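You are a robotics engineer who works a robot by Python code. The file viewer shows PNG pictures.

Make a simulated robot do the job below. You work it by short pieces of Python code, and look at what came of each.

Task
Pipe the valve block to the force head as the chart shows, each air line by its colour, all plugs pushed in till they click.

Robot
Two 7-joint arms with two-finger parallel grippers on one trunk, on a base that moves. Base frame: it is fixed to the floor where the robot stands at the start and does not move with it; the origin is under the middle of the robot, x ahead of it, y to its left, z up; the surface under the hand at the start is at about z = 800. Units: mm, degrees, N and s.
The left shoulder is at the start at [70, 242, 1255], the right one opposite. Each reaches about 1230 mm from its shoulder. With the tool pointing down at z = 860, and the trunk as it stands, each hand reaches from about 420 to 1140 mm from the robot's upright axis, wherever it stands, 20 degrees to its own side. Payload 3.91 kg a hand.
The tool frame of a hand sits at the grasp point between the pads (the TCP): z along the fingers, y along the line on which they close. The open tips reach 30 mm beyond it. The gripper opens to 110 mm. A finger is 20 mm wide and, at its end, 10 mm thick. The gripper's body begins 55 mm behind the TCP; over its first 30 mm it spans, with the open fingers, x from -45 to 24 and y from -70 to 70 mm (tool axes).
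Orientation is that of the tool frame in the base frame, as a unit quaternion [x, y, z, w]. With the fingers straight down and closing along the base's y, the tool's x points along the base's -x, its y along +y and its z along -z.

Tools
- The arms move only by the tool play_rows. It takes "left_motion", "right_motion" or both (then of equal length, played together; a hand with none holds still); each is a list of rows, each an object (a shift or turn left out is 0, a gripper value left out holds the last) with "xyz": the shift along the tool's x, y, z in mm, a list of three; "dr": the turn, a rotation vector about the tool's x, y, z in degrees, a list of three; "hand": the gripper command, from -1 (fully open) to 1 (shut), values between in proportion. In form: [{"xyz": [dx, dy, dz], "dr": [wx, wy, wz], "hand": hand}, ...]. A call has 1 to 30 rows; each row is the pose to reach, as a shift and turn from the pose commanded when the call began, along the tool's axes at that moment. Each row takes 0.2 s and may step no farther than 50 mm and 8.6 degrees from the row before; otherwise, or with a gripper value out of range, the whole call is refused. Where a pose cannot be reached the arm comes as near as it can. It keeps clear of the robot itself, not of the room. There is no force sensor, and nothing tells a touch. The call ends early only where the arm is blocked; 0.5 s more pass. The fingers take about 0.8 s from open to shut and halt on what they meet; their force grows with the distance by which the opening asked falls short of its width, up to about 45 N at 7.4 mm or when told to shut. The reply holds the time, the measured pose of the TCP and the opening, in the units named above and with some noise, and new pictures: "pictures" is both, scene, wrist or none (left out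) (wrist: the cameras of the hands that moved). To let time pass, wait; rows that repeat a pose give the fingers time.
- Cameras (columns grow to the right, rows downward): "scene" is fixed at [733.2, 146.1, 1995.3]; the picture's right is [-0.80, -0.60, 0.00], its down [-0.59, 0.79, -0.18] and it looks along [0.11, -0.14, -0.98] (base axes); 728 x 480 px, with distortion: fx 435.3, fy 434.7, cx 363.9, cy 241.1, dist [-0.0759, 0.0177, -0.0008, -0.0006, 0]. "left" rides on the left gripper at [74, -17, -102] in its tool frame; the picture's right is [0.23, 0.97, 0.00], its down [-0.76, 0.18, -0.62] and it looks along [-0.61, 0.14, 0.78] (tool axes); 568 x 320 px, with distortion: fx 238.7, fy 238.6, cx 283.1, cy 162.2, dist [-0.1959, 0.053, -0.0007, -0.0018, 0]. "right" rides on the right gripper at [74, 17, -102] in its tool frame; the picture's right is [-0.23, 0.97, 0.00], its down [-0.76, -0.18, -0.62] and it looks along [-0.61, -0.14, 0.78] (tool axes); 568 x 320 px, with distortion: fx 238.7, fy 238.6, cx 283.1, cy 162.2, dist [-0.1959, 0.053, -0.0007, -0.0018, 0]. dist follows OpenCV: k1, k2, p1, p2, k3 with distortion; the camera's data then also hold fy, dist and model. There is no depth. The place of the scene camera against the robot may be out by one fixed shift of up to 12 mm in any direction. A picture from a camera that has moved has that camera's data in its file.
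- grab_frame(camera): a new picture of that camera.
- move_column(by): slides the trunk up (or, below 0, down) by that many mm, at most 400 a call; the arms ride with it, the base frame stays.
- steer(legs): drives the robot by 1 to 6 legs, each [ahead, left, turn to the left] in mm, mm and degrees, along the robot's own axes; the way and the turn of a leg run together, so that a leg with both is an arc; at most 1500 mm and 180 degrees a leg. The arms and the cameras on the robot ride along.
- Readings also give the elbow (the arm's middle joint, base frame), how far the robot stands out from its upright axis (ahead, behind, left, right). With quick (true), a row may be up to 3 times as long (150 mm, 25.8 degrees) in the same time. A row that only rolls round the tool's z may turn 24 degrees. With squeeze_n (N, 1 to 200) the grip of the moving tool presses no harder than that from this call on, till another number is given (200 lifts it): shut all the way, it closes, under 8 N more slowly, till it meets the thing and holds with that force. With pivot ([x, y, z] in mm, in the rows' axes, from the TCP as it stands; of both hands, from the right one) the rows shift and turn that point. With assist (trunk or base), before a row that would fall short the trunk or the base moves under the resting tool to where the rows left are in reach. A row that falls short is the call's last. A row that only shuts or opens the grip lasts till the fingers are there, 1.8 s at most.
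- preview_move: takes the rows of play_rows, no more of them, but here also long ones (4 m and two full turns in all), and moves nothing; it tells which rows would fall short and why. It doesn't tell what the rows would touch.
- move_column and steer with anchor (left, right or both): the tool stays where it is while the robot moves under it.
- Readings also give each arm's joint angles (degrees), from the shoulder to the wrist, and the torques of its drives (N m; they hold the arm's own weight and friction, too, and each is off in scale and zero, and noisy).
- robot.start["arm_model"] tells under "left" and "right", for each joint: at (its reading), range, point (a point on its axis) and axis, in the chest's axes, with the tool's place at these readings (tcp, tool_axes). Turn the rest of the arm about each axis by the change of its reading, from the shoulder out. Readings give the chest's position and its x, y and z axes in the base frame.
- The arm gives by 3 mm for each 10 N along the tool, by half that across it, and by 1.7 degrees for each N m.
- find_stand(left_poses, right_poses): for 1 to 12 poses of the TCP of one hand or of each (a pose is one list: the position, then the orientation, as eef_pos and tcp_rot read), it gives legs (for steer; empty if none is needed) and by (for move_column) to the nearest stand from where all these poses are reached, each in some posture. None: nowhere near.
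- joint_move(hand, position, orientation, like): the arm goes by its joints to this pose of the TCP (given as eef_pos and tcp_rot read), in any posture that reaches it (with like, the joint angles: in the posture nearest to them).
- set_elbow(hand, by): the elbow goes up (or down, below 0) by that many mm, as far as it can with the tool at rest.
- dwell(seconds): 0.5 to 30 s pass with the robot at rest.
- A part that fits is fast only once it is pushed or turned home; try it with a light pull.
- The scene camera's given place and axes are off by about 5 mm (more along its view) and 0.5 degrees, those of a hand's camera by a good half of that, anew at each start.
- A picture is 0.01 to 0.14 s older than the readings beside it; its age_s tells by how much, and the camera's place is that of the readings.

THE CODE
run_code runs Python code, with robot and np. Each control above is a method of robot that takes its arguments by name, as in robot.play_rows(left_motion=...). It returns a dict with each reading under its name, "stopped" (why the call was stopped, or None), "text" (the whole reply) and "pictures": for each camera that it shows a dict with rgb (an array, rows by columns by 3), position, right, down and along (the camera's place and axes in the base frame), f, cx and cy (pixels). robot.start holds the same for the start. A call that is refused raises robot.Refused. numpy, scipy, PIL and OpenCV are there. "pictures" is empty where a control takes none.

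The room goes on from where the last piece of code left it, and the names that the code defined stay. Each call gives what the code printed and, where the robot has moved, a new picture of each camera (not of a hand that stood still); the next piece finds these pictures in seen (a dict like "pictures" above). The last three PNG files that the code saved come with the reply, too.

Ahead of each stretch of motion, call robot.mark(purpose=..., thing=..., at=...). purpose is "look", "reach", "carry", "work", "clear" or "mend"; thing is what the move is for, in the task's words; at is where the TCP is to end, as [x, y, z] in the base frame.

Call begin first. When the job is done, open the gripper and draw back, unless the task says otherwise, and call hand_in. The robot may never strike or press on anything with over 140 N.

Request:
begin()

```text
The code runs in /workdir/runs/start0.
t: 0.0
left_eef_pos: [719.8, 172.2, 1181.4]
left_tcp_rot: [0.001, 1.0, 0.001, -0.001]
left_grip_width: 110.2
left_joint angles: [83.1, 43.8, -67.3, 110.8, -88.7, 108.3, -113.8]
left_joint torques: [45.04, 2.93, 17.7, -0.6, 0.35, -0.14, 0.04]
left_elbow: [481.8, 590.6, 1219.2]
right_eef_pos: [699.6, -392.6, 1137.2]
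right_tcp_rot: [0.0, 1.0, 0.0, -0.001]
right_grip_width: 110.2
right_joint angles: [60.9, 59.2, -43.7, 112.6, -96.6, 114.0, -134.1]
right_joint torques: [45.26, 5.36, 17.91, 3.34, -0.46, 0.13, -0.04]
right_elbow: [347.0, -694.6, 1134.1]
trunk travel left (down, up): [-700.0, 240.0]
robot x, y, heading: [1.5, 1.4, -0.0]
stands out: [779.0, 270.0, 682.0, 794.0]
chest position: [11.3, -1.9, 1255.6]
chest axes: [[1.0, 0.0, -0.0093], [0.0, 1.0, 0.0012], [0.0093, -0.0012, 1.0]]
at 0 s; pictures: scene, right, left
```

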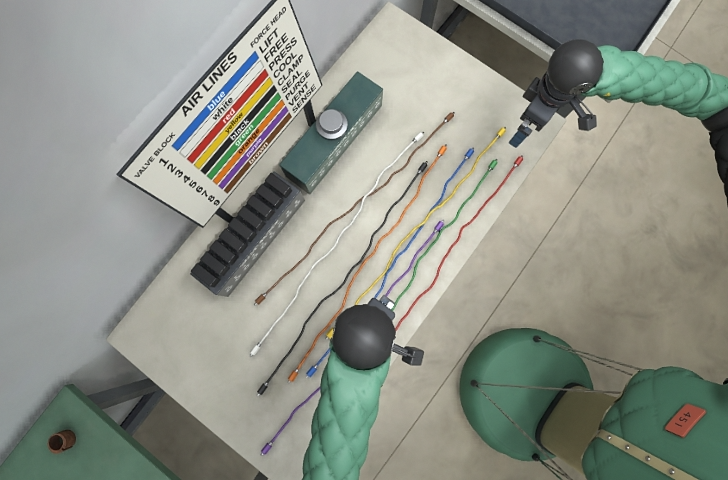

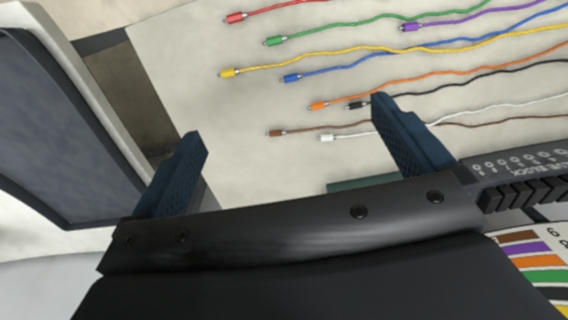

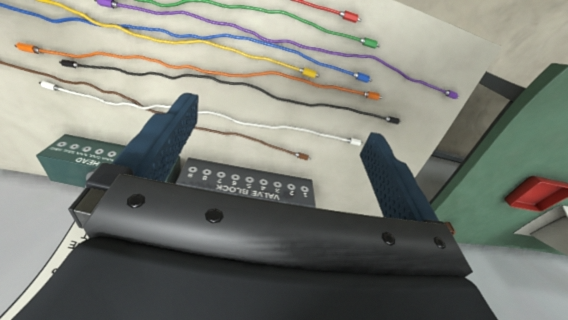

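```python
import cv2, pickle, os
from PIL import Image
print(robot.start.keys())
print({k:(v if k!='rgb' else v.shape) for k,v in robot.start['pictures']['scene'].items()})
print({k:(v if k!='rgb' else v.shape) for k,v in robot.start['pictures']['left'].items()})
print({k:(v if k!='rgb' else v.shape) for k,v in robot.start['pictures']['right'].items()})
print(robot.start['arm_model'])
print(robot.start['text'])
def crop(img,box,s,name):
    im=Image.fromarray(img).crop(box); im=im.resize((im.width*s,im.height*s),Image.BICUBIC); im.save(name)
sc=robot.start['pictures']['scene']['rgb']
crop(sc,(110,0,400,310),4,'a.png')
crop(sc,(230,90,560,470),3,'b.png')
crop(robot.start['pictures']['left']['rgb'],(0,0,568,320),3,'c.png')
```

```text
dict_keys(['stopped', 'text', 't', 'left_eef_pos', 'left_tcp_rot', 'left_grip_width', 'left_joint angles', 'left_joint torques', 'left_elbow', 'right_eef_pos', 'right_tcp_rot', 'right_grip_width', 'right_joint angles', 'right_joint torques', 'right_elbow', 'trunk travel left (down, up)', 'robot x, y, heading', 'stands out', 'chest position', 'chest axes', 'pictures', 'arm_model'])
{'position': array([ 733.2,  146.1, 1995.3]), 'right': array([-0.7994, -0.6008,  0.    ]), 'down': array([-0.5909,  0.7863, -0.1806]), 'along': array([ 0.1085, -0.1444, -0.9836]), 'f': 435.3, 'cx': 363.9, 'cy': 241.1, 'fy': 434.7, 'dist': array([-0.0759,  0.0177, -0.0008, -0.0006,  0.    ]), 'model': 'radial', 'age_s': 0.122, 'rgb': (480, 728, 3)}
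{'position': array([ 644.9,  153.9, 1283.7]), 'right': array([-2.270e-01,  9.738e-01,  9.000e-04]), 'down': array([0.7622, 0.177 , 0.6227]), 'along': array([ 0.6062,  0.1421, -0.7825]), 'f': 238.7, 'cx': 283.1, 'cy': 162.2, 'fy': 238.6, 'dist': array([-0.1959,  0.053 , -0.0007, -0.0018,  0.    ]), 'model': 'radial', 'age_s': 0.122, 'rgb': (320, 568, 3)}
{'position': array([ 625.4, -375.4, 1240.6]), 'right': array([ 2.279e-01,  9.737e-01, -1.000e-04]), 'down': array([ 0.7623, -0.1784,  0.622 ]), 'along': array([ 0.6057, -0.1418, -0.7829]), 'f': 238.7, 'cx': 283.1, 'cy': 162.2, 'fy': 238.6, 'dist': array([-0.1959,  0.053 , -0.0007, -0.0018,  0.    ]), 'model': 'radial', 'age_s': 0.101, 'rgb': (320, 568, 3)}
{'left': {'at': [83.14, 43.79, -67.3, 110.84, -88.74, 108.32, -113.8], 'range': [[-66.0, 170.0], [-23.0, 147.0], [-147.0, 147.0], [2.0, 144.0], [-164.0, 164.0], [-115.0, 115.0], [-172.0, 172.0]], 'point': [[58.3, 157.4, 1.1], [58.3, 244.1, 1.0], [174.7, 356.3, -12.1], [471.5, 593.5, -30.9], [565.6, 470.0, 21.9], [693.8, 175.3, 131.2], [694.7, 175.3, 76.2]], 'axis': [[0.0, -1.0, 0.0012], [0.1103, 0.0012, 0.9939], [-0.7175, -0.6919, 0.0805], [0.1636, -0.2797, -0.946], [-0.3775, 0.8682, -0.322], [0.9148, 0.4036, 0.0157], [-0.0177, 0.0011, 0.9998]], 'slides': [False, False, False, False, False, False, False], 'tcp': [697.1, 175.1, -58.7], 'tool_axes': [[-0.9998, 0.0, -0.0177], [0.0, 1.0, -0.0011], [0.0177, -0.0011, -0.9998]]}, 'right': {'at': [60.87, 59.2, -43.74, 112.59, -96.63, 114.02, -134.08], 'range': [[-66.0, 170.0], [-23.0, 147.0], [-147.0, 147.0], [2.0, 144.0], [-164.0, 164.0], [-115.0, 115.0], [-172.0, 172.0]], 'point': [[58.3, -154.3, 1.5], [58.3, -240.9, 1.6], [131.2, -380.4, -38.0], [333.6, -692.5, -117.4], [461.7, -611.9, -54.2], [674.9, -388.7, 87.2], [675.9,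 -388.9, 32.2]], 'axis': [[0.0, -1.0, 0.0012], [-0.4786, -0.0011, -0.878], [0.4496, -0.8593, -0.244], [-0.2139, -0.3688, 0.9046], [0.6281, 0.6573, 0.4165], [-0.7185, 0.6954, -0.0141], [0.0174, -0.0022, -0.9998]], 'slides': [False, False, False, False, False, False, False], 'tcp': [678.2, -389.2, -102.8], 'tool_axes': [[-0.9998, -0.0003, -0.0174], [-0.0003, 1.0, -0.0022], [0.0174, -0.0022, -0.9998]]}}
t: 0.0
left_eef_pos: [719.8, 172.2, 1181.4]
left_tcp_rot: [0.001, 1.0, 0.001, -0.001]
left_grip_width: 110.2
left_joint angles: [83.1, 43.8, -67.3, 110.8, -88.7, 108.3, -113.8]
left_joint torques: [45.04, 2.93, 17.7, -0.6, 0.35, -0.14, 0.04]
left_elbow: [481.8, 590.6, 1219.2]
right_eef_pos: [699.6, -392.6, 1137.2]
right_tcp_rot: [0.0, 1.0, 0.0, -0.001]
right_grip_width: 110.2
right_joint angles: [60.9, 59.2, -43.7, 112.6, -96.6, 114.0, -134.1]
right_joint torques: [45.26, 5.36, 17.91, 3.34, -0.46, 0.13, -0.04]
right_elbow: [347.0, -694.6, 1134.1]
trunk travel left (down, up): [-700.0, 240.0]
robot x, y, heading: [1.5, 1.4, -0.0]
stands out: [779.0, 270.0, 682.0, 794.0]
chest position: [11.3, -1.9, 1255.6]
chest axes: [[1.0, 0.0, -0.0093], [0.0, 1.0, 0.0012], [0.0093, -0.0012, 1.0]]
at 0 s; pictures: a.png, b.png, c.png
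```

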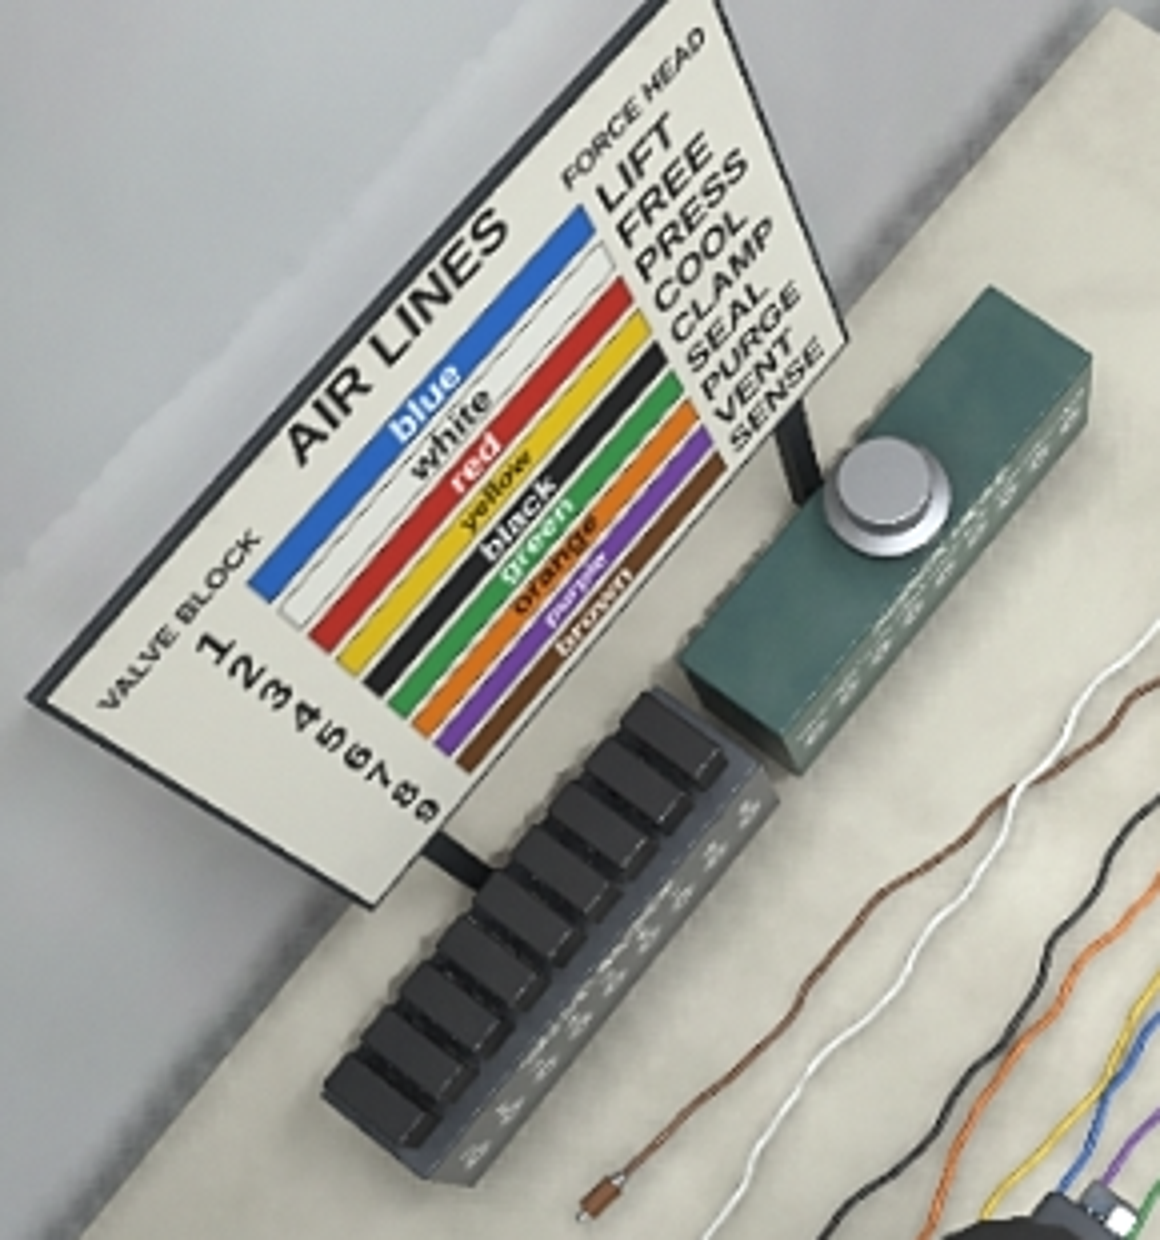

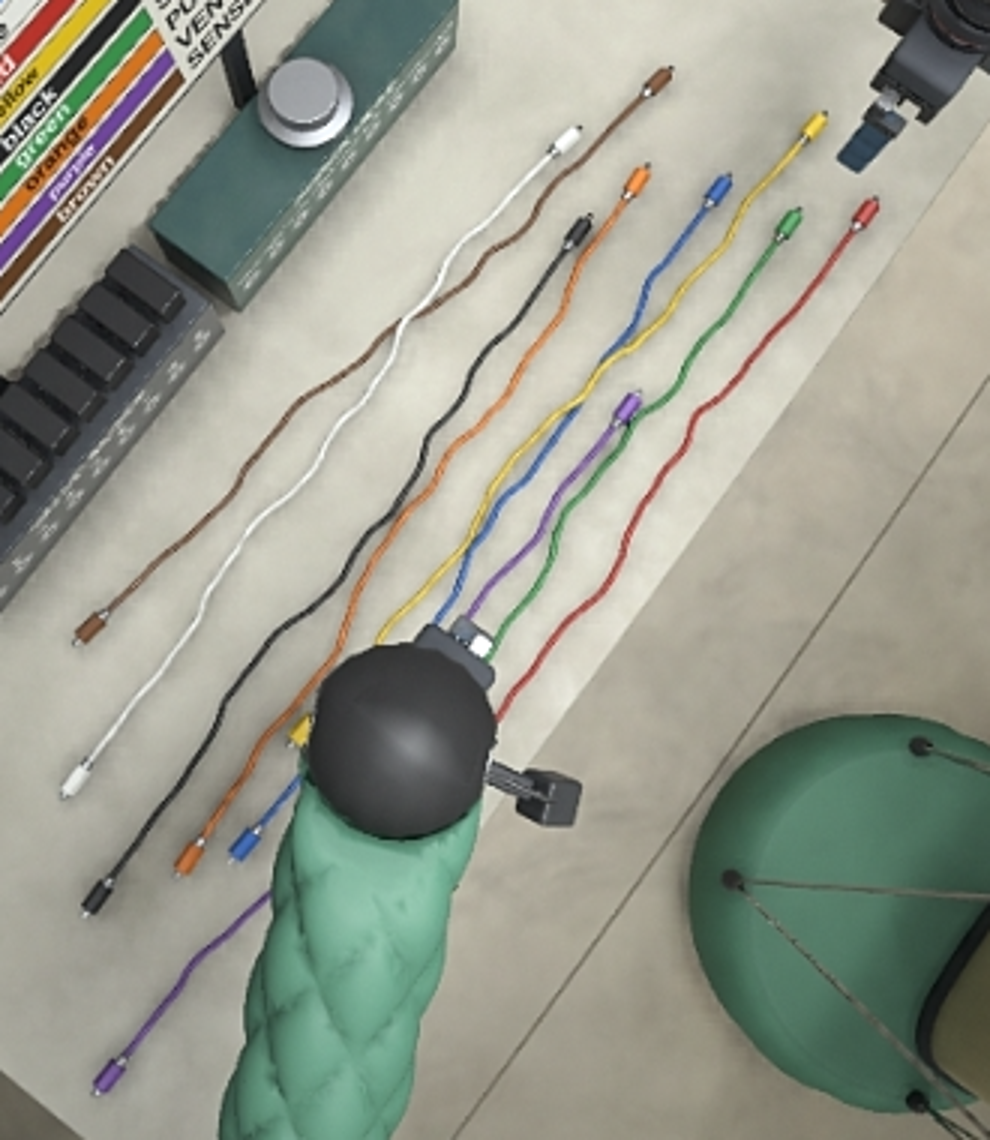

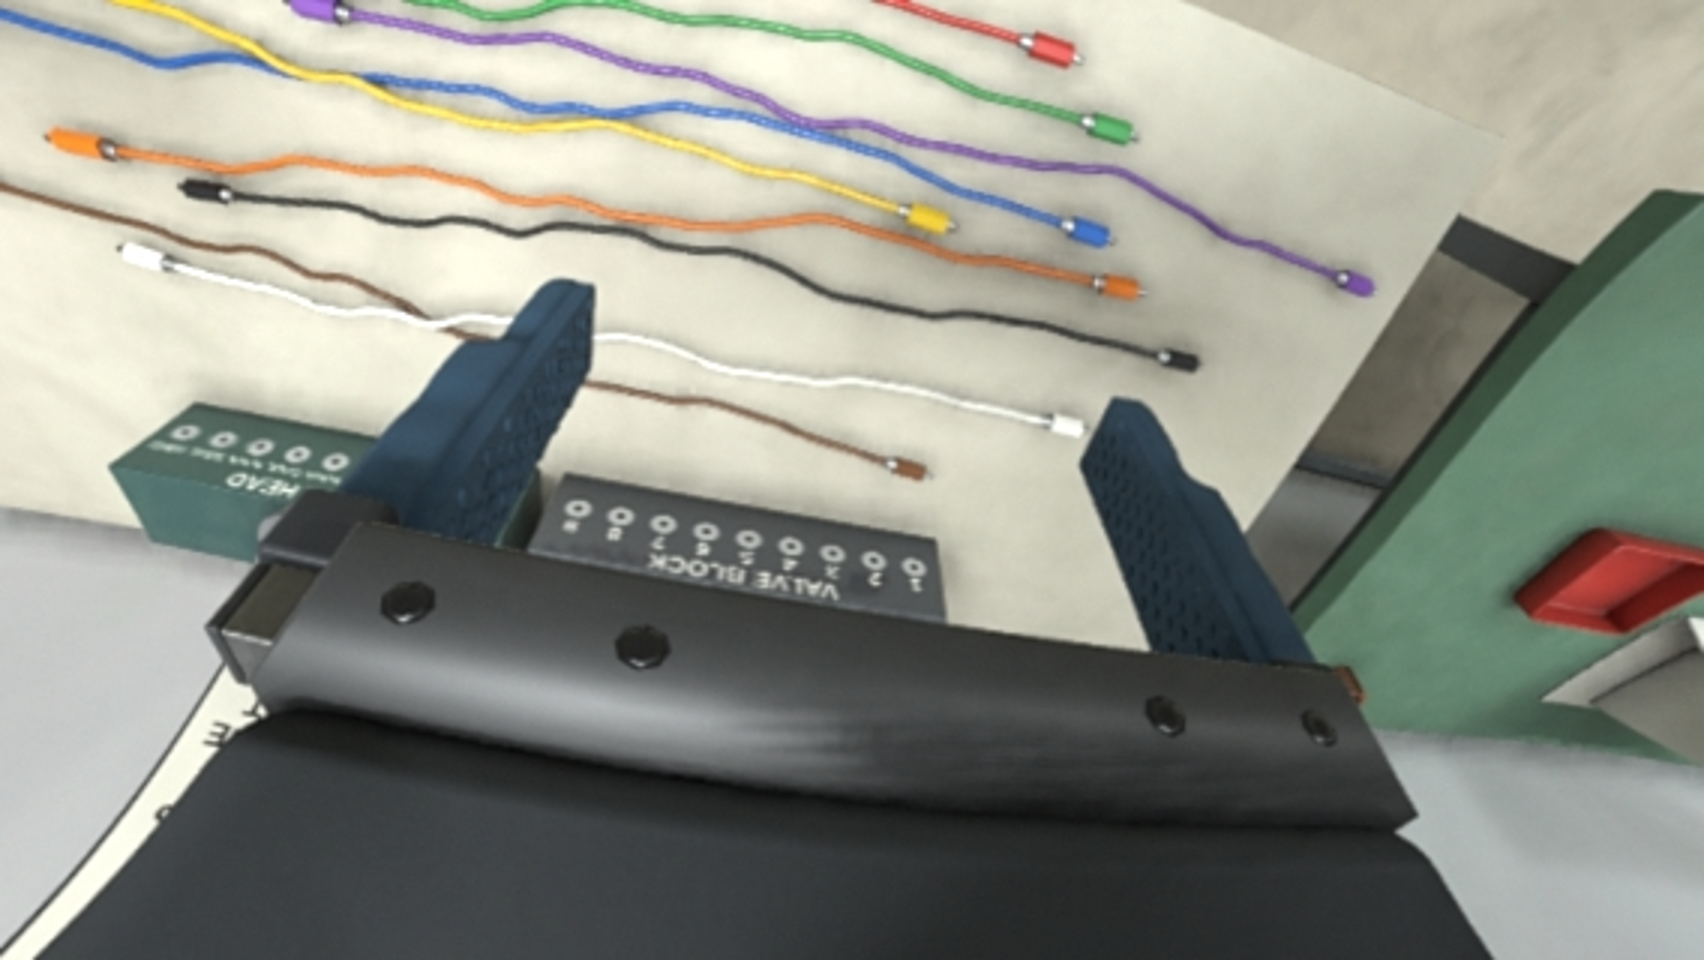

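```python
from scipy.spatial.transform import Rotation as Rot
from scipy.optimize import least_squares
np.set_printoptions(precision=2,suppress=True,linewidth=160)
def Kof(p): return np.array([[p['f'],0,p['cx']],[0,p['fy'],p['cy']],[0,0,1.]])
def Rof(p):
    R=np.array([p['right'],p['down'],p['along']],float)
    u,s,vt=np.linalg.svd(R); return u@vt
def proj(p,X):
    X=np.atleast_2d(np.array(X,float)); Xc=(X-p['position'])@Rof(p).T
    x=Xc[:,0]/Xc[:,2]; y=Xc[:,1]/Xc[:,2]; k1,k2,p1,p2,k3=p['dist']; r2=x*x+y*y
    d=1+k1*r2+k2*r2*r2+k3*r2**3
    xd=x*d+2*p1*x*y+p2*(r2+2*x*x); yd=y*d+p1*(r2+2*y*y)+2*p2*x*y
    return np.c_[p['f']*xd+p['cx'],p['fy']*yd+p['cy']]
def ray(p,uv):
    uv=np.array(uv,float).reshape(-1,1,2)
    n=cv2.undistortPointsIter(uv,Kof(p),np.array(p['dist'],float),None,None,(3,100,1e-10)).reshape(-1,2)
    d=np.c_[n,np.ones(len(n))]@Rof(p); return d/np.linalg.norm(d,axis=1)[:,None]
def onz(p,uv,z):
    d=ray(p,uv); t=(z-p['position'][2])/d[:,2]; return p['position']+d*t[:,None]
def tri(obs):
    A=np.zeros((3,3));b=np.zeros(3)
    for p,uv in obs:
        d=ray(p,uv)[0]; M=np.eye(3)-np.outer(d,d); A+=M; b+=M@p['position']
    X=np.linalg.solve(A,b)
    return X,[ (proj(p,X)[0]-np.array(uv)).round(1) for p,uv in obs]
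def avg(cam,n=8):
    ps=[robot.grab_frame(camera=cam) for i in range(n)]
    ps=[q['pictures'][cam] if 'pictures' in q else q for q in ps]
    p=dict(ps[-1]); p['rgb']=np.mean([q['rgb'] for q in ps],0).round().astype(np.uint8)
    for k in ['position','right','down','along']: p[k]=np.mean([q[k] for q in ps],0)
    p['all']=ps
    return p
r=robot.grab_frame(camera='left'); print(r.keys())
S0=avg('scene');L0=avg('left');R0=avg('right')
print([q['position'] for q in L0['all']])
def ortho(p,z,xr,yr,s,name=None):
    xs=np.arange(xr[1],xr[0],-1/s); ys=np.arange(yr[1],yr[0],-1/s)
    Y,X=np.meshgrid(ys,xs); P=np.c_[X.ravel(),Y.ravel(),np.full(X.size,z)]
    uv=proj(p,P).astype(np.float32)
    im=cv2.remap(p['rgb'],uv[:,0].reshape(X.shape),uv[:,1].reshape(X.shape),cv2.INTER_CUBIC)
    im=im.copy()
    for x in range(int(np.ceil(xr[0]/50))*50,int(xr[1]),50):
        v=int((xr[1]-x)*s); cv2.line(im,(0,v),(8,v),(255,0,0),1); cv2.putText(im,str(x),(10,v+4),0,0.4,(255,0,0),1)
    for y in range(int(np.ceil(yr[0]/50))*50,int(yr[1]),50):
        u=int((yr[1]-y)*s); cv2.line(im,(u,0),(u,8),(255,0,0),1); cv2.putText(im,str(y),(u-12,20),0,0.4,(255,0,0),1)
    if name: Image.fromarray(im).save(name)
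    return im
ortho(S0,805,(400,1250),(-650,650),1.2,'a.png')
crop(L0['rgb'],(20,110,340,220),5,'b.png')
crop(R0['rgb'],(200,0,568,240),4,'c.png')
```

```text
dict_keys(['stopped', 'text', 'taken', 'pictures'])
[array([ 644.9,  153.9, 1283.7]), array([ 644.9,  153.9, 1283.7]), array([ 644.9,  153.9, 1283.7]), array([ 644.9,  153.9, 1283.7]), array([ 644.9,  153.9, 1283.7]), array([ 644.9,  153.9, 1283.7]), array([ 644.9,  153.9, 1283.7]), array([ 644.9,  153.9, 1283.7])]
at 0 s; pictures: a.png, b.png, c.png
```

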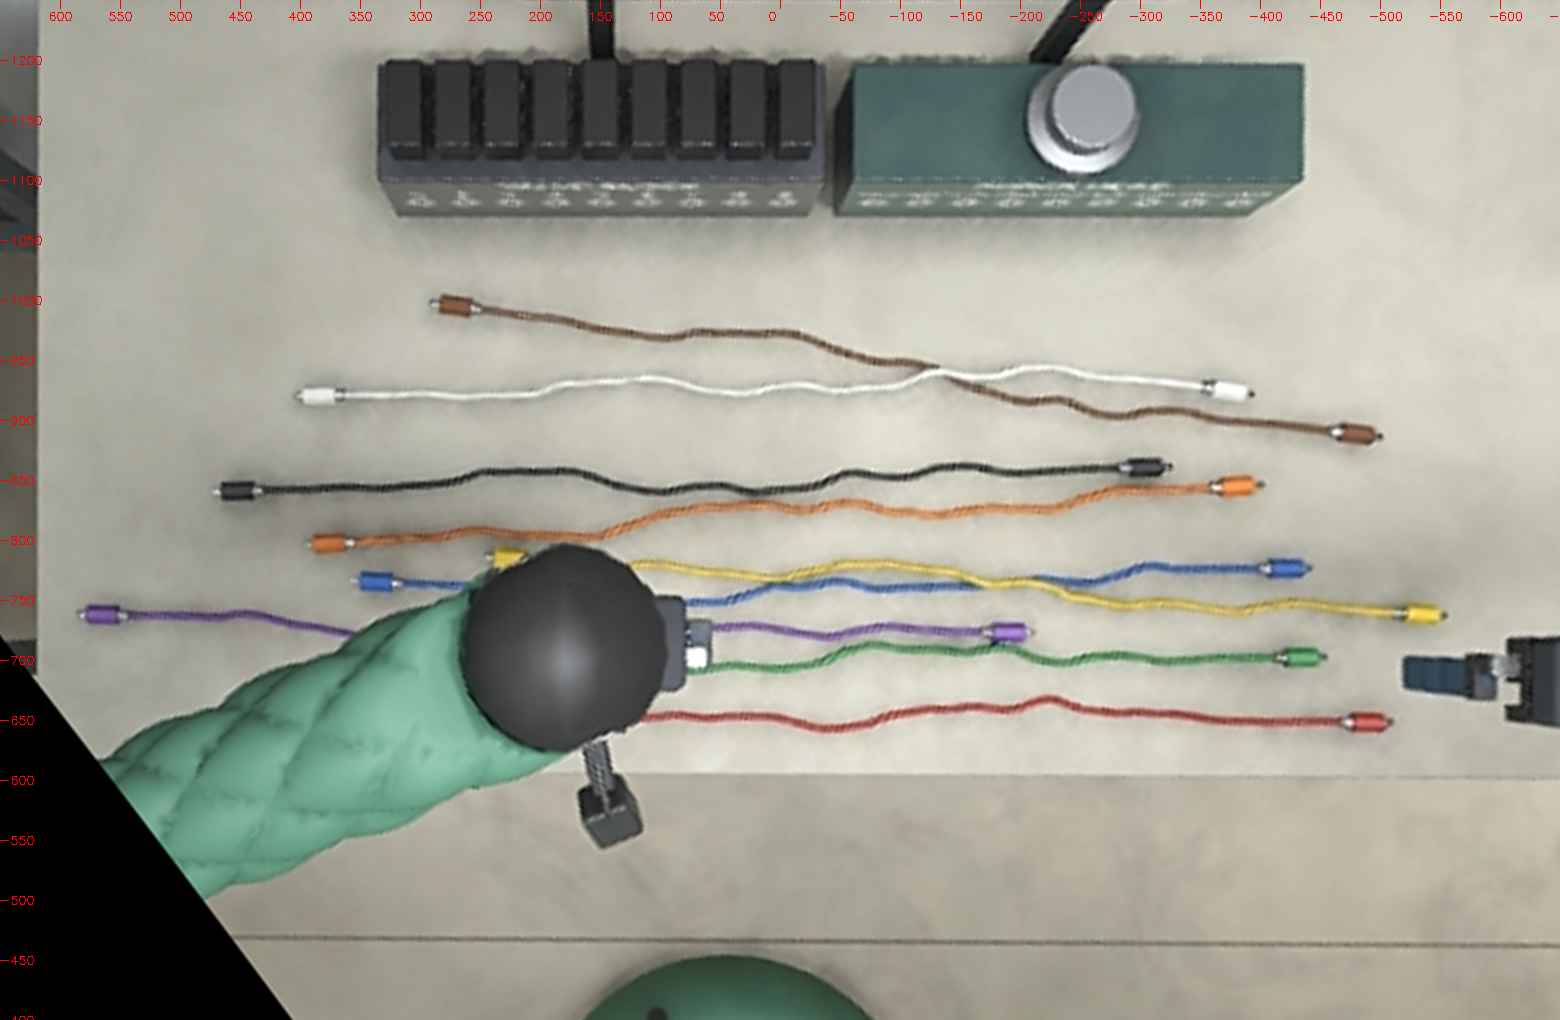

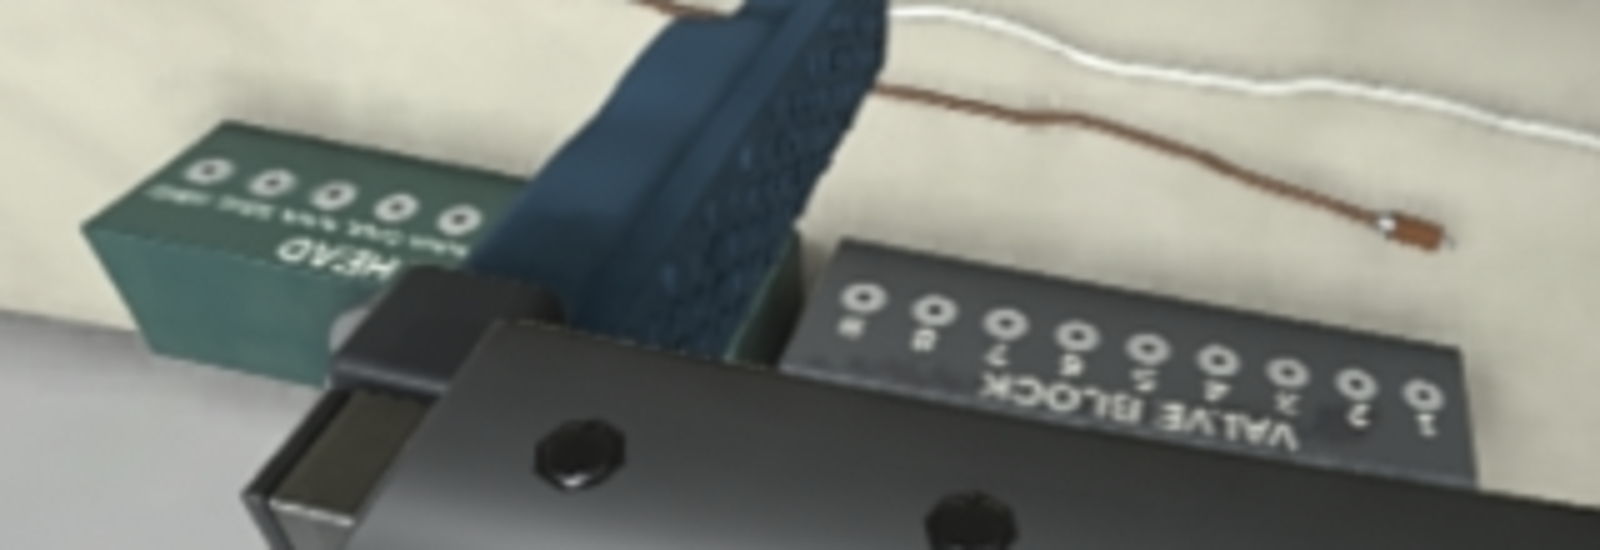

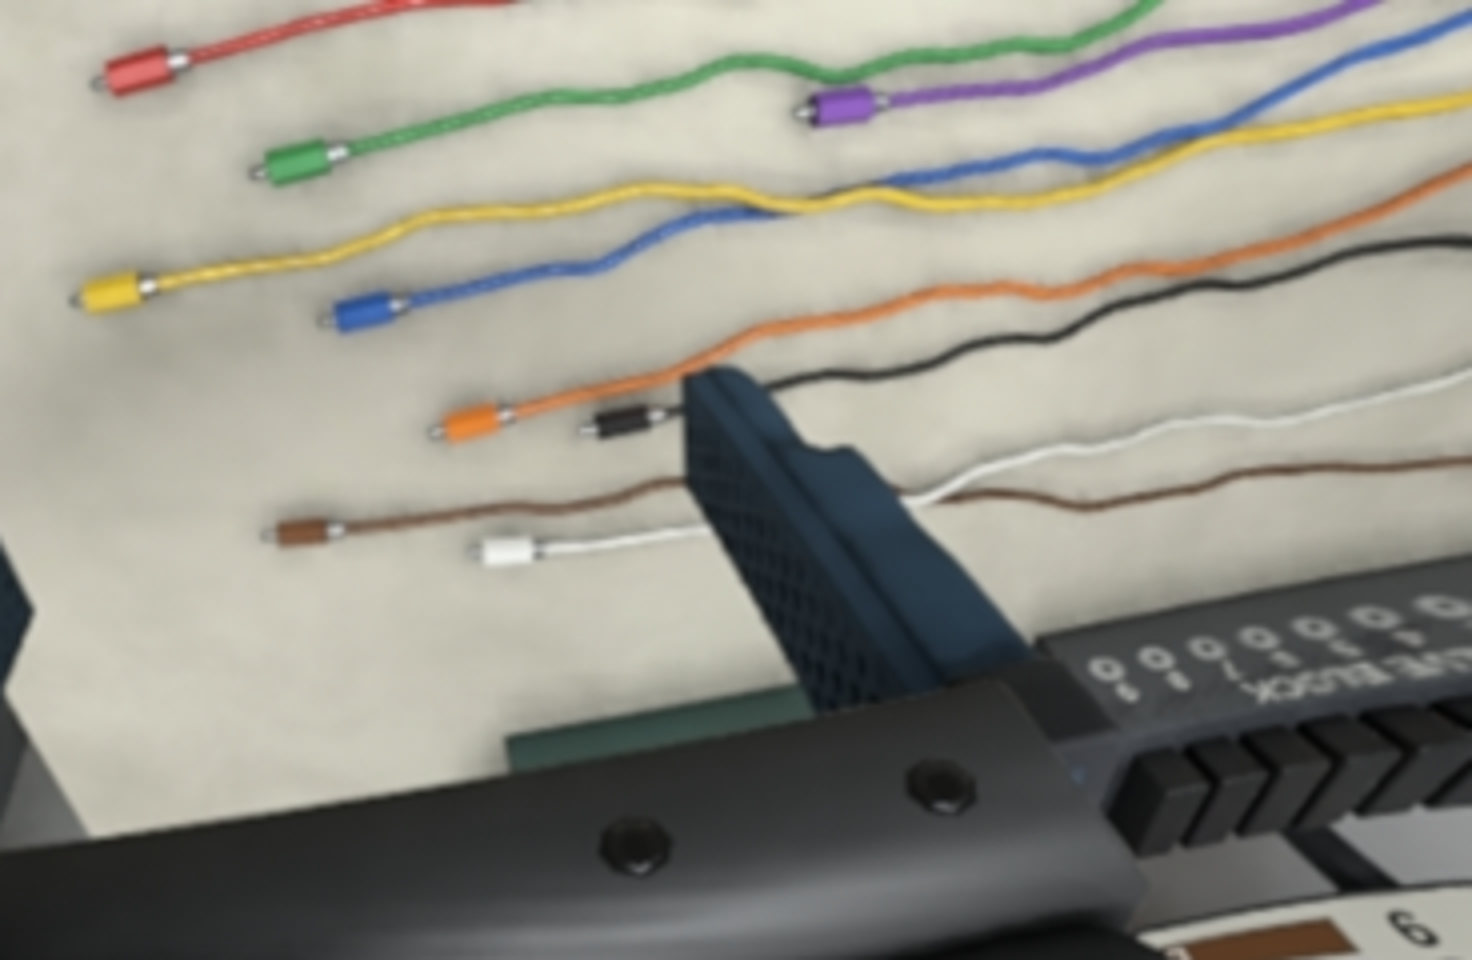

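```python
def blob(p,uv,rad=12,thr=0.5):
    # colour centroid near uv
    img=p['rgb'].astype(float); u,v=int(round(uv[0])),int(round(uv[1]))
    return img[v,u]
def Lb(x,y): return (20+(x+.5)/5-.5,110+(y+.5)/5-.5)
def Rc(x,y): return (200+(x+.5)/4-.5,(y+.5)/4-.5)
def Lc(x,y): return ((x+.5)/3-.5,(y+.5)/3-.5)
def Sb(x,y): return (230+(x+.5)/3-.5,90+(y+.5)/3-.5)
def Sa(x,y): return (110+(x+.5)/4-.5,(y+.5)/4-.5)
vpL={9:Lb(863,297),8:Lb(934,310),7:Lb(1006,323),6:Lb(1077,336),5:Lb(1148,348),4:Lb(1218,360),3:Lb(1287,372),2:Lb(1356,383),1:Lb(1423,394)}
vpR={9:Rc(1106,670),8:Rc(1156,659),7:Rc(1206,648),6:Rc(1258,638),5:Rc(1313,628),4:Rc(1374,617),3:Rc(1443,606)}
for k in vpR: print(k,*tri([(L0,vpL[k]),(R0,vpR[k])]))
pl={'brownL':[(L0,Lc(908,469)),(S0,Sb(91,628))],'whiteL':[(L0,Lc(1067,427)),(S0,Sb(76,780))],'blackL':[(L0,Lc(1183,361)),(S0,Sb(97,896))],
'orangeL':[(L0,Lc(1121,287)),(S0,Sb(190,857))],'blueL':[(L0,Lc(1089,232)),(S0,Sb(244,844))],'purpleL':[(L0,Lc(1358,284)),(S0,Sb(109,1075))],
'whiteR':[(L0,Lc(143,257)),(R0,Rc(507,551)),(S0,Sb(566,140))],'blackR':[(L0,Lc(204,191)),(R0,Rc(622,421)),(S0,Sb(579,232))],'orangeR':[(L0,Lc(77,143)),(R0,Rc(472,423)),(S0,Sb(637,181))],
'brownR':[(R0,Rc(302,533)),(S0,Sb(659,80))],'blueR':[(R0,Rc(363,312)),(S0,Sb(719,189))],'yellowR':[(R0,Rc(111,293)),(S0,Sb(815,126))],'greenR':[(R0,Rc(297,162)),(S0,Sb(790,223))],'redR':[(R0,Rc(139,72)),(S0,Sb(866,213))],'purpleR':[(R0,Rc(843,106)),(S0,Sb(627,407))]}
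for k,o in pl.items(): print(k,*tri(o))
def onx(p,uv,x):
    d=ray(p,uv); t=(x-p['position'][0])/d[:,0]; return p['position']+d*t[:,None]
def face(p,x,yr,zr,s,name=None):
    zs=np.arange(zr[1],zr[0],-1/s); ys=np.arange(yr[1],yr[0],-1/s)
    Y,Z=np.meshgrid(ys,zs); P=np.c_[np.full(Y.size,x),Y.ravel(),Z.ravel()]
    uv=proj(p,P).astype(np.float32)
    im=cv2.remap(p['rgb'],uv[:,0].reshape(Y.shape),uv[:,1].reshape(Y.shape),cv2.INTER_CUBIC).copy()
    for z in range(int(np.ceil(zr[0]/20))*20,int(zr[1]),20):
        v=int((zr[1]-z)*s); cv2.line(im,(0,v),(8,v),(255,0,0),1); cv2.putText(im,str(z),(10,v+4),0,0.4,(255,0,0),1)
    for y in range(int(np.ceil(yr[0]/20))*20,int(yr[1]),20):
        u=int((yr[1]-y)*s); cv2.line(im,(u,0),(u,8),(255,0,0),1); cv2.putText(im,str(y),(u-12,20),0,0.35,(255,0,0),1)
    if name: Image.fromarray(im).save(name)
    return im
Image.fromarray(np.vstack([face(p,1070,(-420,350),(780,980),2.2) for p in (S0,L0,R0)])).save('a.png')
```

```text
9 [1057.52   19.47  844.31] [array([-0. ,  0.1]), array([-0. , -0.1])]
8 [1057.34   55.45  844.31] [array([ 0., -0.]), array([0., 0.])]
7 [1057.58   91.68  843.79] [array([ 0. , -0.1]), array([0. , 0.1])]
6 [1057.59  127.5   844.07] [array([ 0. , -0.1]), array([0. , 0.1])]
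5 [1057.57  163.35  844.06] [array([ 0. , -0.1]), array([0. , 0.1])]
4 [1056.99  199.01  844.44] [array([ 0. , -0.1]), array([0. , 0.1])]
3 [1056.69  234.56  844.8 ] [array([ 0. , -0.2]), array([0. , 0.2])]
brownL [993.93 278.48 796.25] [array([-3. ,  0.2]), array([-1. ,  2.6])]
whiteL [913.9  388.43 813.23] [array([-3. ,  0.9]), array([-0.1,  2.9])]
blackL [834.04 452.81 818.04] [array([-3.1,  1.7]), array([0.7, 3.1])]
orangeL [790.07 375.9  823.6 ] [array([-3.2,  1.8]), array([0.6, 2.9])]
blueL [759.64 338.63 822.24] [array([-3.2,  1.9]), array([0.6, 2.8])]
purpleL [732.87 558.98 824.29] [array([-2. ,  1.8]), array([1.2, 1.9])]
whiteR [ 917.86 -356.33  809.7 ] [array([-3. ,  1.1]), array([-3.8,  2.4]), array([-1.4,  5.1])]
blackR [ 853.74 -288.17  809.45] [array([-3.6,  0.8]), array([-3.5,  2.4]), array([-1.3,  4.8])]
orangeR [ 838.76 -363.42  810.06] [array([-4.3,  0.8]), array([-4. ,  2.5]), array([-1.4,  5. ])]
brownR [ 877.91 -458.42  826.81] [array([-3.4,  4.9]), array([-0.2,  4.3])]
blueR [ 767.44 -399.22  839.79] [array([-2. ,  5.4]), array([1. , 3.3])]
yellowR [ 730.12 -500.13  851.34] [array([-2.6,  5.7]), array([0.5, 3.7])]
greenR [ 696.4  -407.92  853.91] [array([-0.9,  4.9]), array([1.2, 2.4])]
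redR [ 647.32 -451.33  872.75] [array([-0.2,  4.2]), array([1.2, 1.7])]
purpleR [ 717.7  -181.24  831.42] [array([-0.9,  4.1]), array([1.5, 1.9])]
at 0 s; pictures: a.png
```

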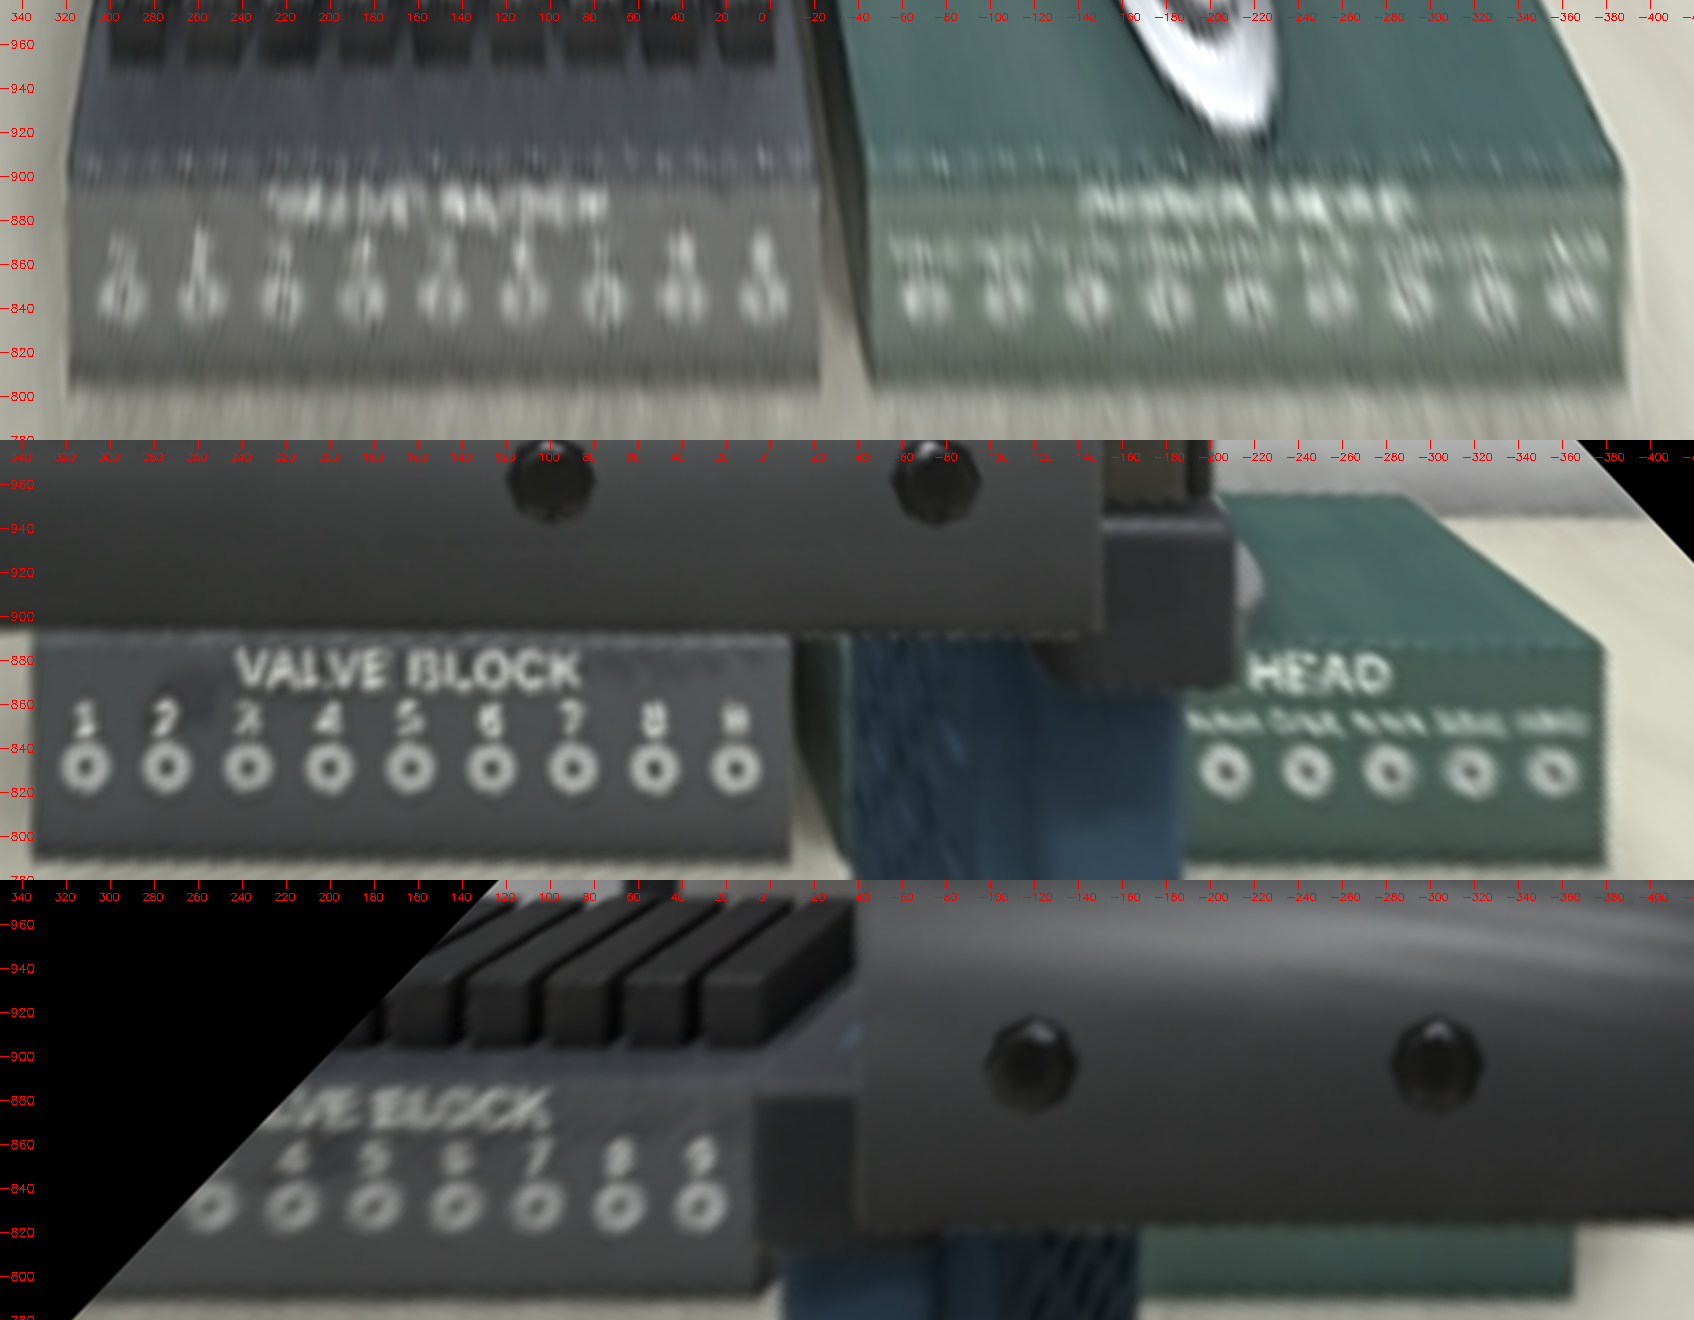

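```python
ez=np.array([0,0,1.])
def Rtool(yaw,tilt):
    d=np.array([np.cos(np.radians(yaw)),np.sin(np.radians(yaw)),0]); t=np.radians(tilt)
    z=-np.cos(t)*ez+np.sin(t)*d; x=-(np.cos(t)*d+np.sin(t)*ez)
    return Rot.from_matrix(np.c_[x,np.cross(z,x),z])
P0={}
for k,o in pl.items():
    print(k,[onz(p,uv,809)[0] for p,uv in o])
    P0[k]=[onz(p,uv,809)[0] for p,uv in o if p is not S0][-1]
for k,uv in {'redL':Lc(1053,50),'greenL':Lc(1112,129),'yellowL':Lc(930,217)}.items():
    P0[k]=onz(L0,uv,809)[0]; print(k,P0[k])
st=robot.start
cmd={h:(np.array(st[h+'_eef_pos']),Rot.from_quat([0,1,0,0])) for h in ('left','right')}
def rel(h,pos,R,hand=None):
    p0,R0_=cmd[h]; r={'xyz':[float(v) for v in R0_.inv().apply(np.array(pos)-p0)],'dr':[float(v) for v in (R0_.inv()*R).as_rotvec(degrees=True)]}
    if hand is not None: r['hand']=float(hand)
    return r
def tcp_for(P,R,off=(0,0,24)): return np.array(P,float)-R.apply(off)
T=18
for c in ['white','brown','black','purple','red','yellow']:
    Rl=Rtool(90,T);Rr=Rtool(-90,T);Rp=Rtool(0,T)
    r=robot.preview_move(left_motion=[rel('left',tcp_for(P0[c+'L'],Rl),Rl),rel('left',tcp_for([1040,307,844],Rp),Rp)],right_motion=[rel('right',tcp_for(P0[c+'R'],Rr),Rr),rel('right',tcp_for([1040,-347,844],Rp),Rp)])
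    print(c,r['text'])
print(r.keys())
```

```text
brownL [array([982.57, 282.34, 809.  ]), array([993.54, 269.88, 809.  ])]
whiteL [array([911.91, 396.87, 809.  ]), array([919.13, 383.15, 809.  ])]
blackL [array([831.5 , 463.99, 809.  ]), array([841.17, 450.12, 809.  ])]
orangeL [array([788.85, 388.24, 809.  ]), array([796.65, 373.75, 809.  ])]
blueL [array([757.35, 348.96, 809.  ]), array([765.56, 335.99, 809.  ])]
purpleL [array([730.39, 574.81, 809.  ]), array([738.28, 562.38, 809.  ])]
whiteR [array([ 913.83, -348.53,  809.  ]), array([ 914.09, -347.35,  809.  ]), array([ 923.93, -371.94,  809.  ])]
blackR [array([ 850.63, -279.43,  809.  ]), array([ 850.1 , -280.66,  809.  ]), array([ 859.26, -302.5 ,  809.  ])]
orangeR [array([ 835.18, -355.52,  809.  ]), array([ 835.71, -354.81,  809.  ]), array([ 844.52, -378.94,  809.  ])]
brownR [array([ 878.5 , -451.93,  809.  ]), array([ 887.59, -479.36,  809.  ])]
blueR [array([ 769.07, -395.22,  809.  ]), array([ 776.35, -420.55,  809.  ])]
yellowR [array([ 732.45, -505.21,  809.  ]), array([ 737.54, -533.03,  809.  ])]
greenR [array([ 696.91, -408.1 ,  809.  ]), array([ 701.89, -433.65,  809.  ])]
redR [array([ 644.66, -462.1 ,  809.  ]), array([ 648.17, -487.62,  809.  ])]
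purpleR [array([ 715.97, -168.92,  809.  ]), array([ 723.86, -189.52,  809.  ])]
redL [653.75 283.37 809.  ]
greenL [688.06 337.35 809.  ]
yellowL [775.89 239.64 809.  ]
white every row is in reach
brown every row is in reach
black every row is in reach
purple every row is in reach
red every row is in reach
yellow every row is in reach
dict_keys(['stopped', 'text', 'every row is in reach', 'pictures'])
at 0 s; pictures: scene
```

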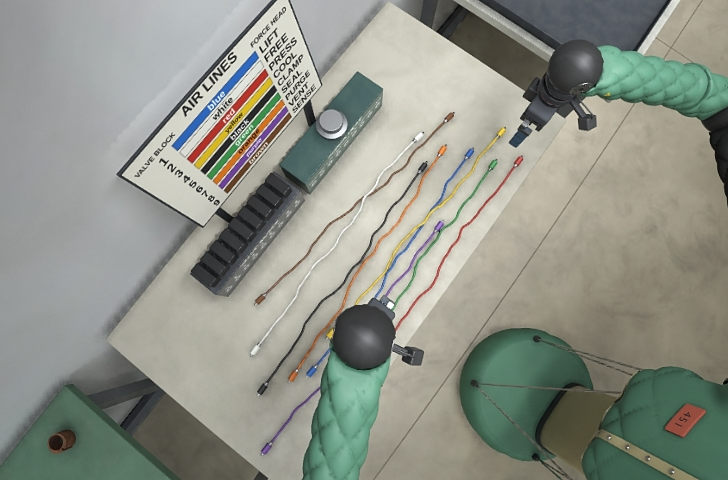

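```python
def totool(r,h,X): return Rot.from_quat(r[h+'_tcp_rot']).inv().apply(np.array(X)-np.array(r[h+'_eef_pos']))
def camtool(h):
    s=-1 if h=='left' else 1
    p=st['pictures'][h]; Rt=Rot.from_quat(st[h+'_tcp_rot'])
    q=dict(p); q['position']=Rt.inv().apply(p['position']-np.array(st[h+'_eef_pos']))
    for k in ['right','down','along']: q[k]=Rt.inv().apply(p[k])
    return q
CT={h:camtool(h) for h in ('left','right')}
for h in CT: print({k:CT[h][k].round(4).tolist() for k in ['position','right','down','along']})
print('housing',onz(CT['left'],[Lc(357,522),Lc(1345,668),Lc(260,545),Lc(310,490)],-55))
print('tips',onz(CT['left'],[Lc(595,286),Lc(592,372),Lc(553,280),Lc(1113,398),Lc(1081,463),Lc(1143,404)],30))
crop(L0['rgb'],(100,80,220,200),8,'a.png');crop(L0['rgb'],(340,120,460,240),8,'b.png')
ortho(L0,809,(620,1060),(-420,620),1.6,'c.png');
```

```text
{'position': [75.0679, -18.2455, -102.1866], 'right': [0.2289, 0.9733, 0.0015], 'down': [-0.7606, 0.1798, -0.6239], 'along': [-0.6075, 0.1417, 0.7816]}
{'position': [74.4067, 17.2, -103.2514], 'right': [-0.2279, 0.9737, -0.0004], 'down': [-0.7611, -0.1784, -0.6235], 'along': [-0.6073, -0.1418, 0.7817]}
housing [[ 23.17 -55.3  -55.  ]
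 [ 24.73  56.04 -55.  ]
 [ 16.6  -68.07 -55.  ]
 [ 26.24 -59.59 -55.  ]]
tips [[ 10.67 -55.53  30.  ]
 [ -9.51 -55.54  30.  ]
 [ 10.34 -64.2   30.  ]
 [ 10.32  56.44  30.  ]
 [ -8.03  56.78  30.  ]
 [ 10.65  64.    30.  ]]
at 0 s; pictures: a.png, b.png, c.png
```

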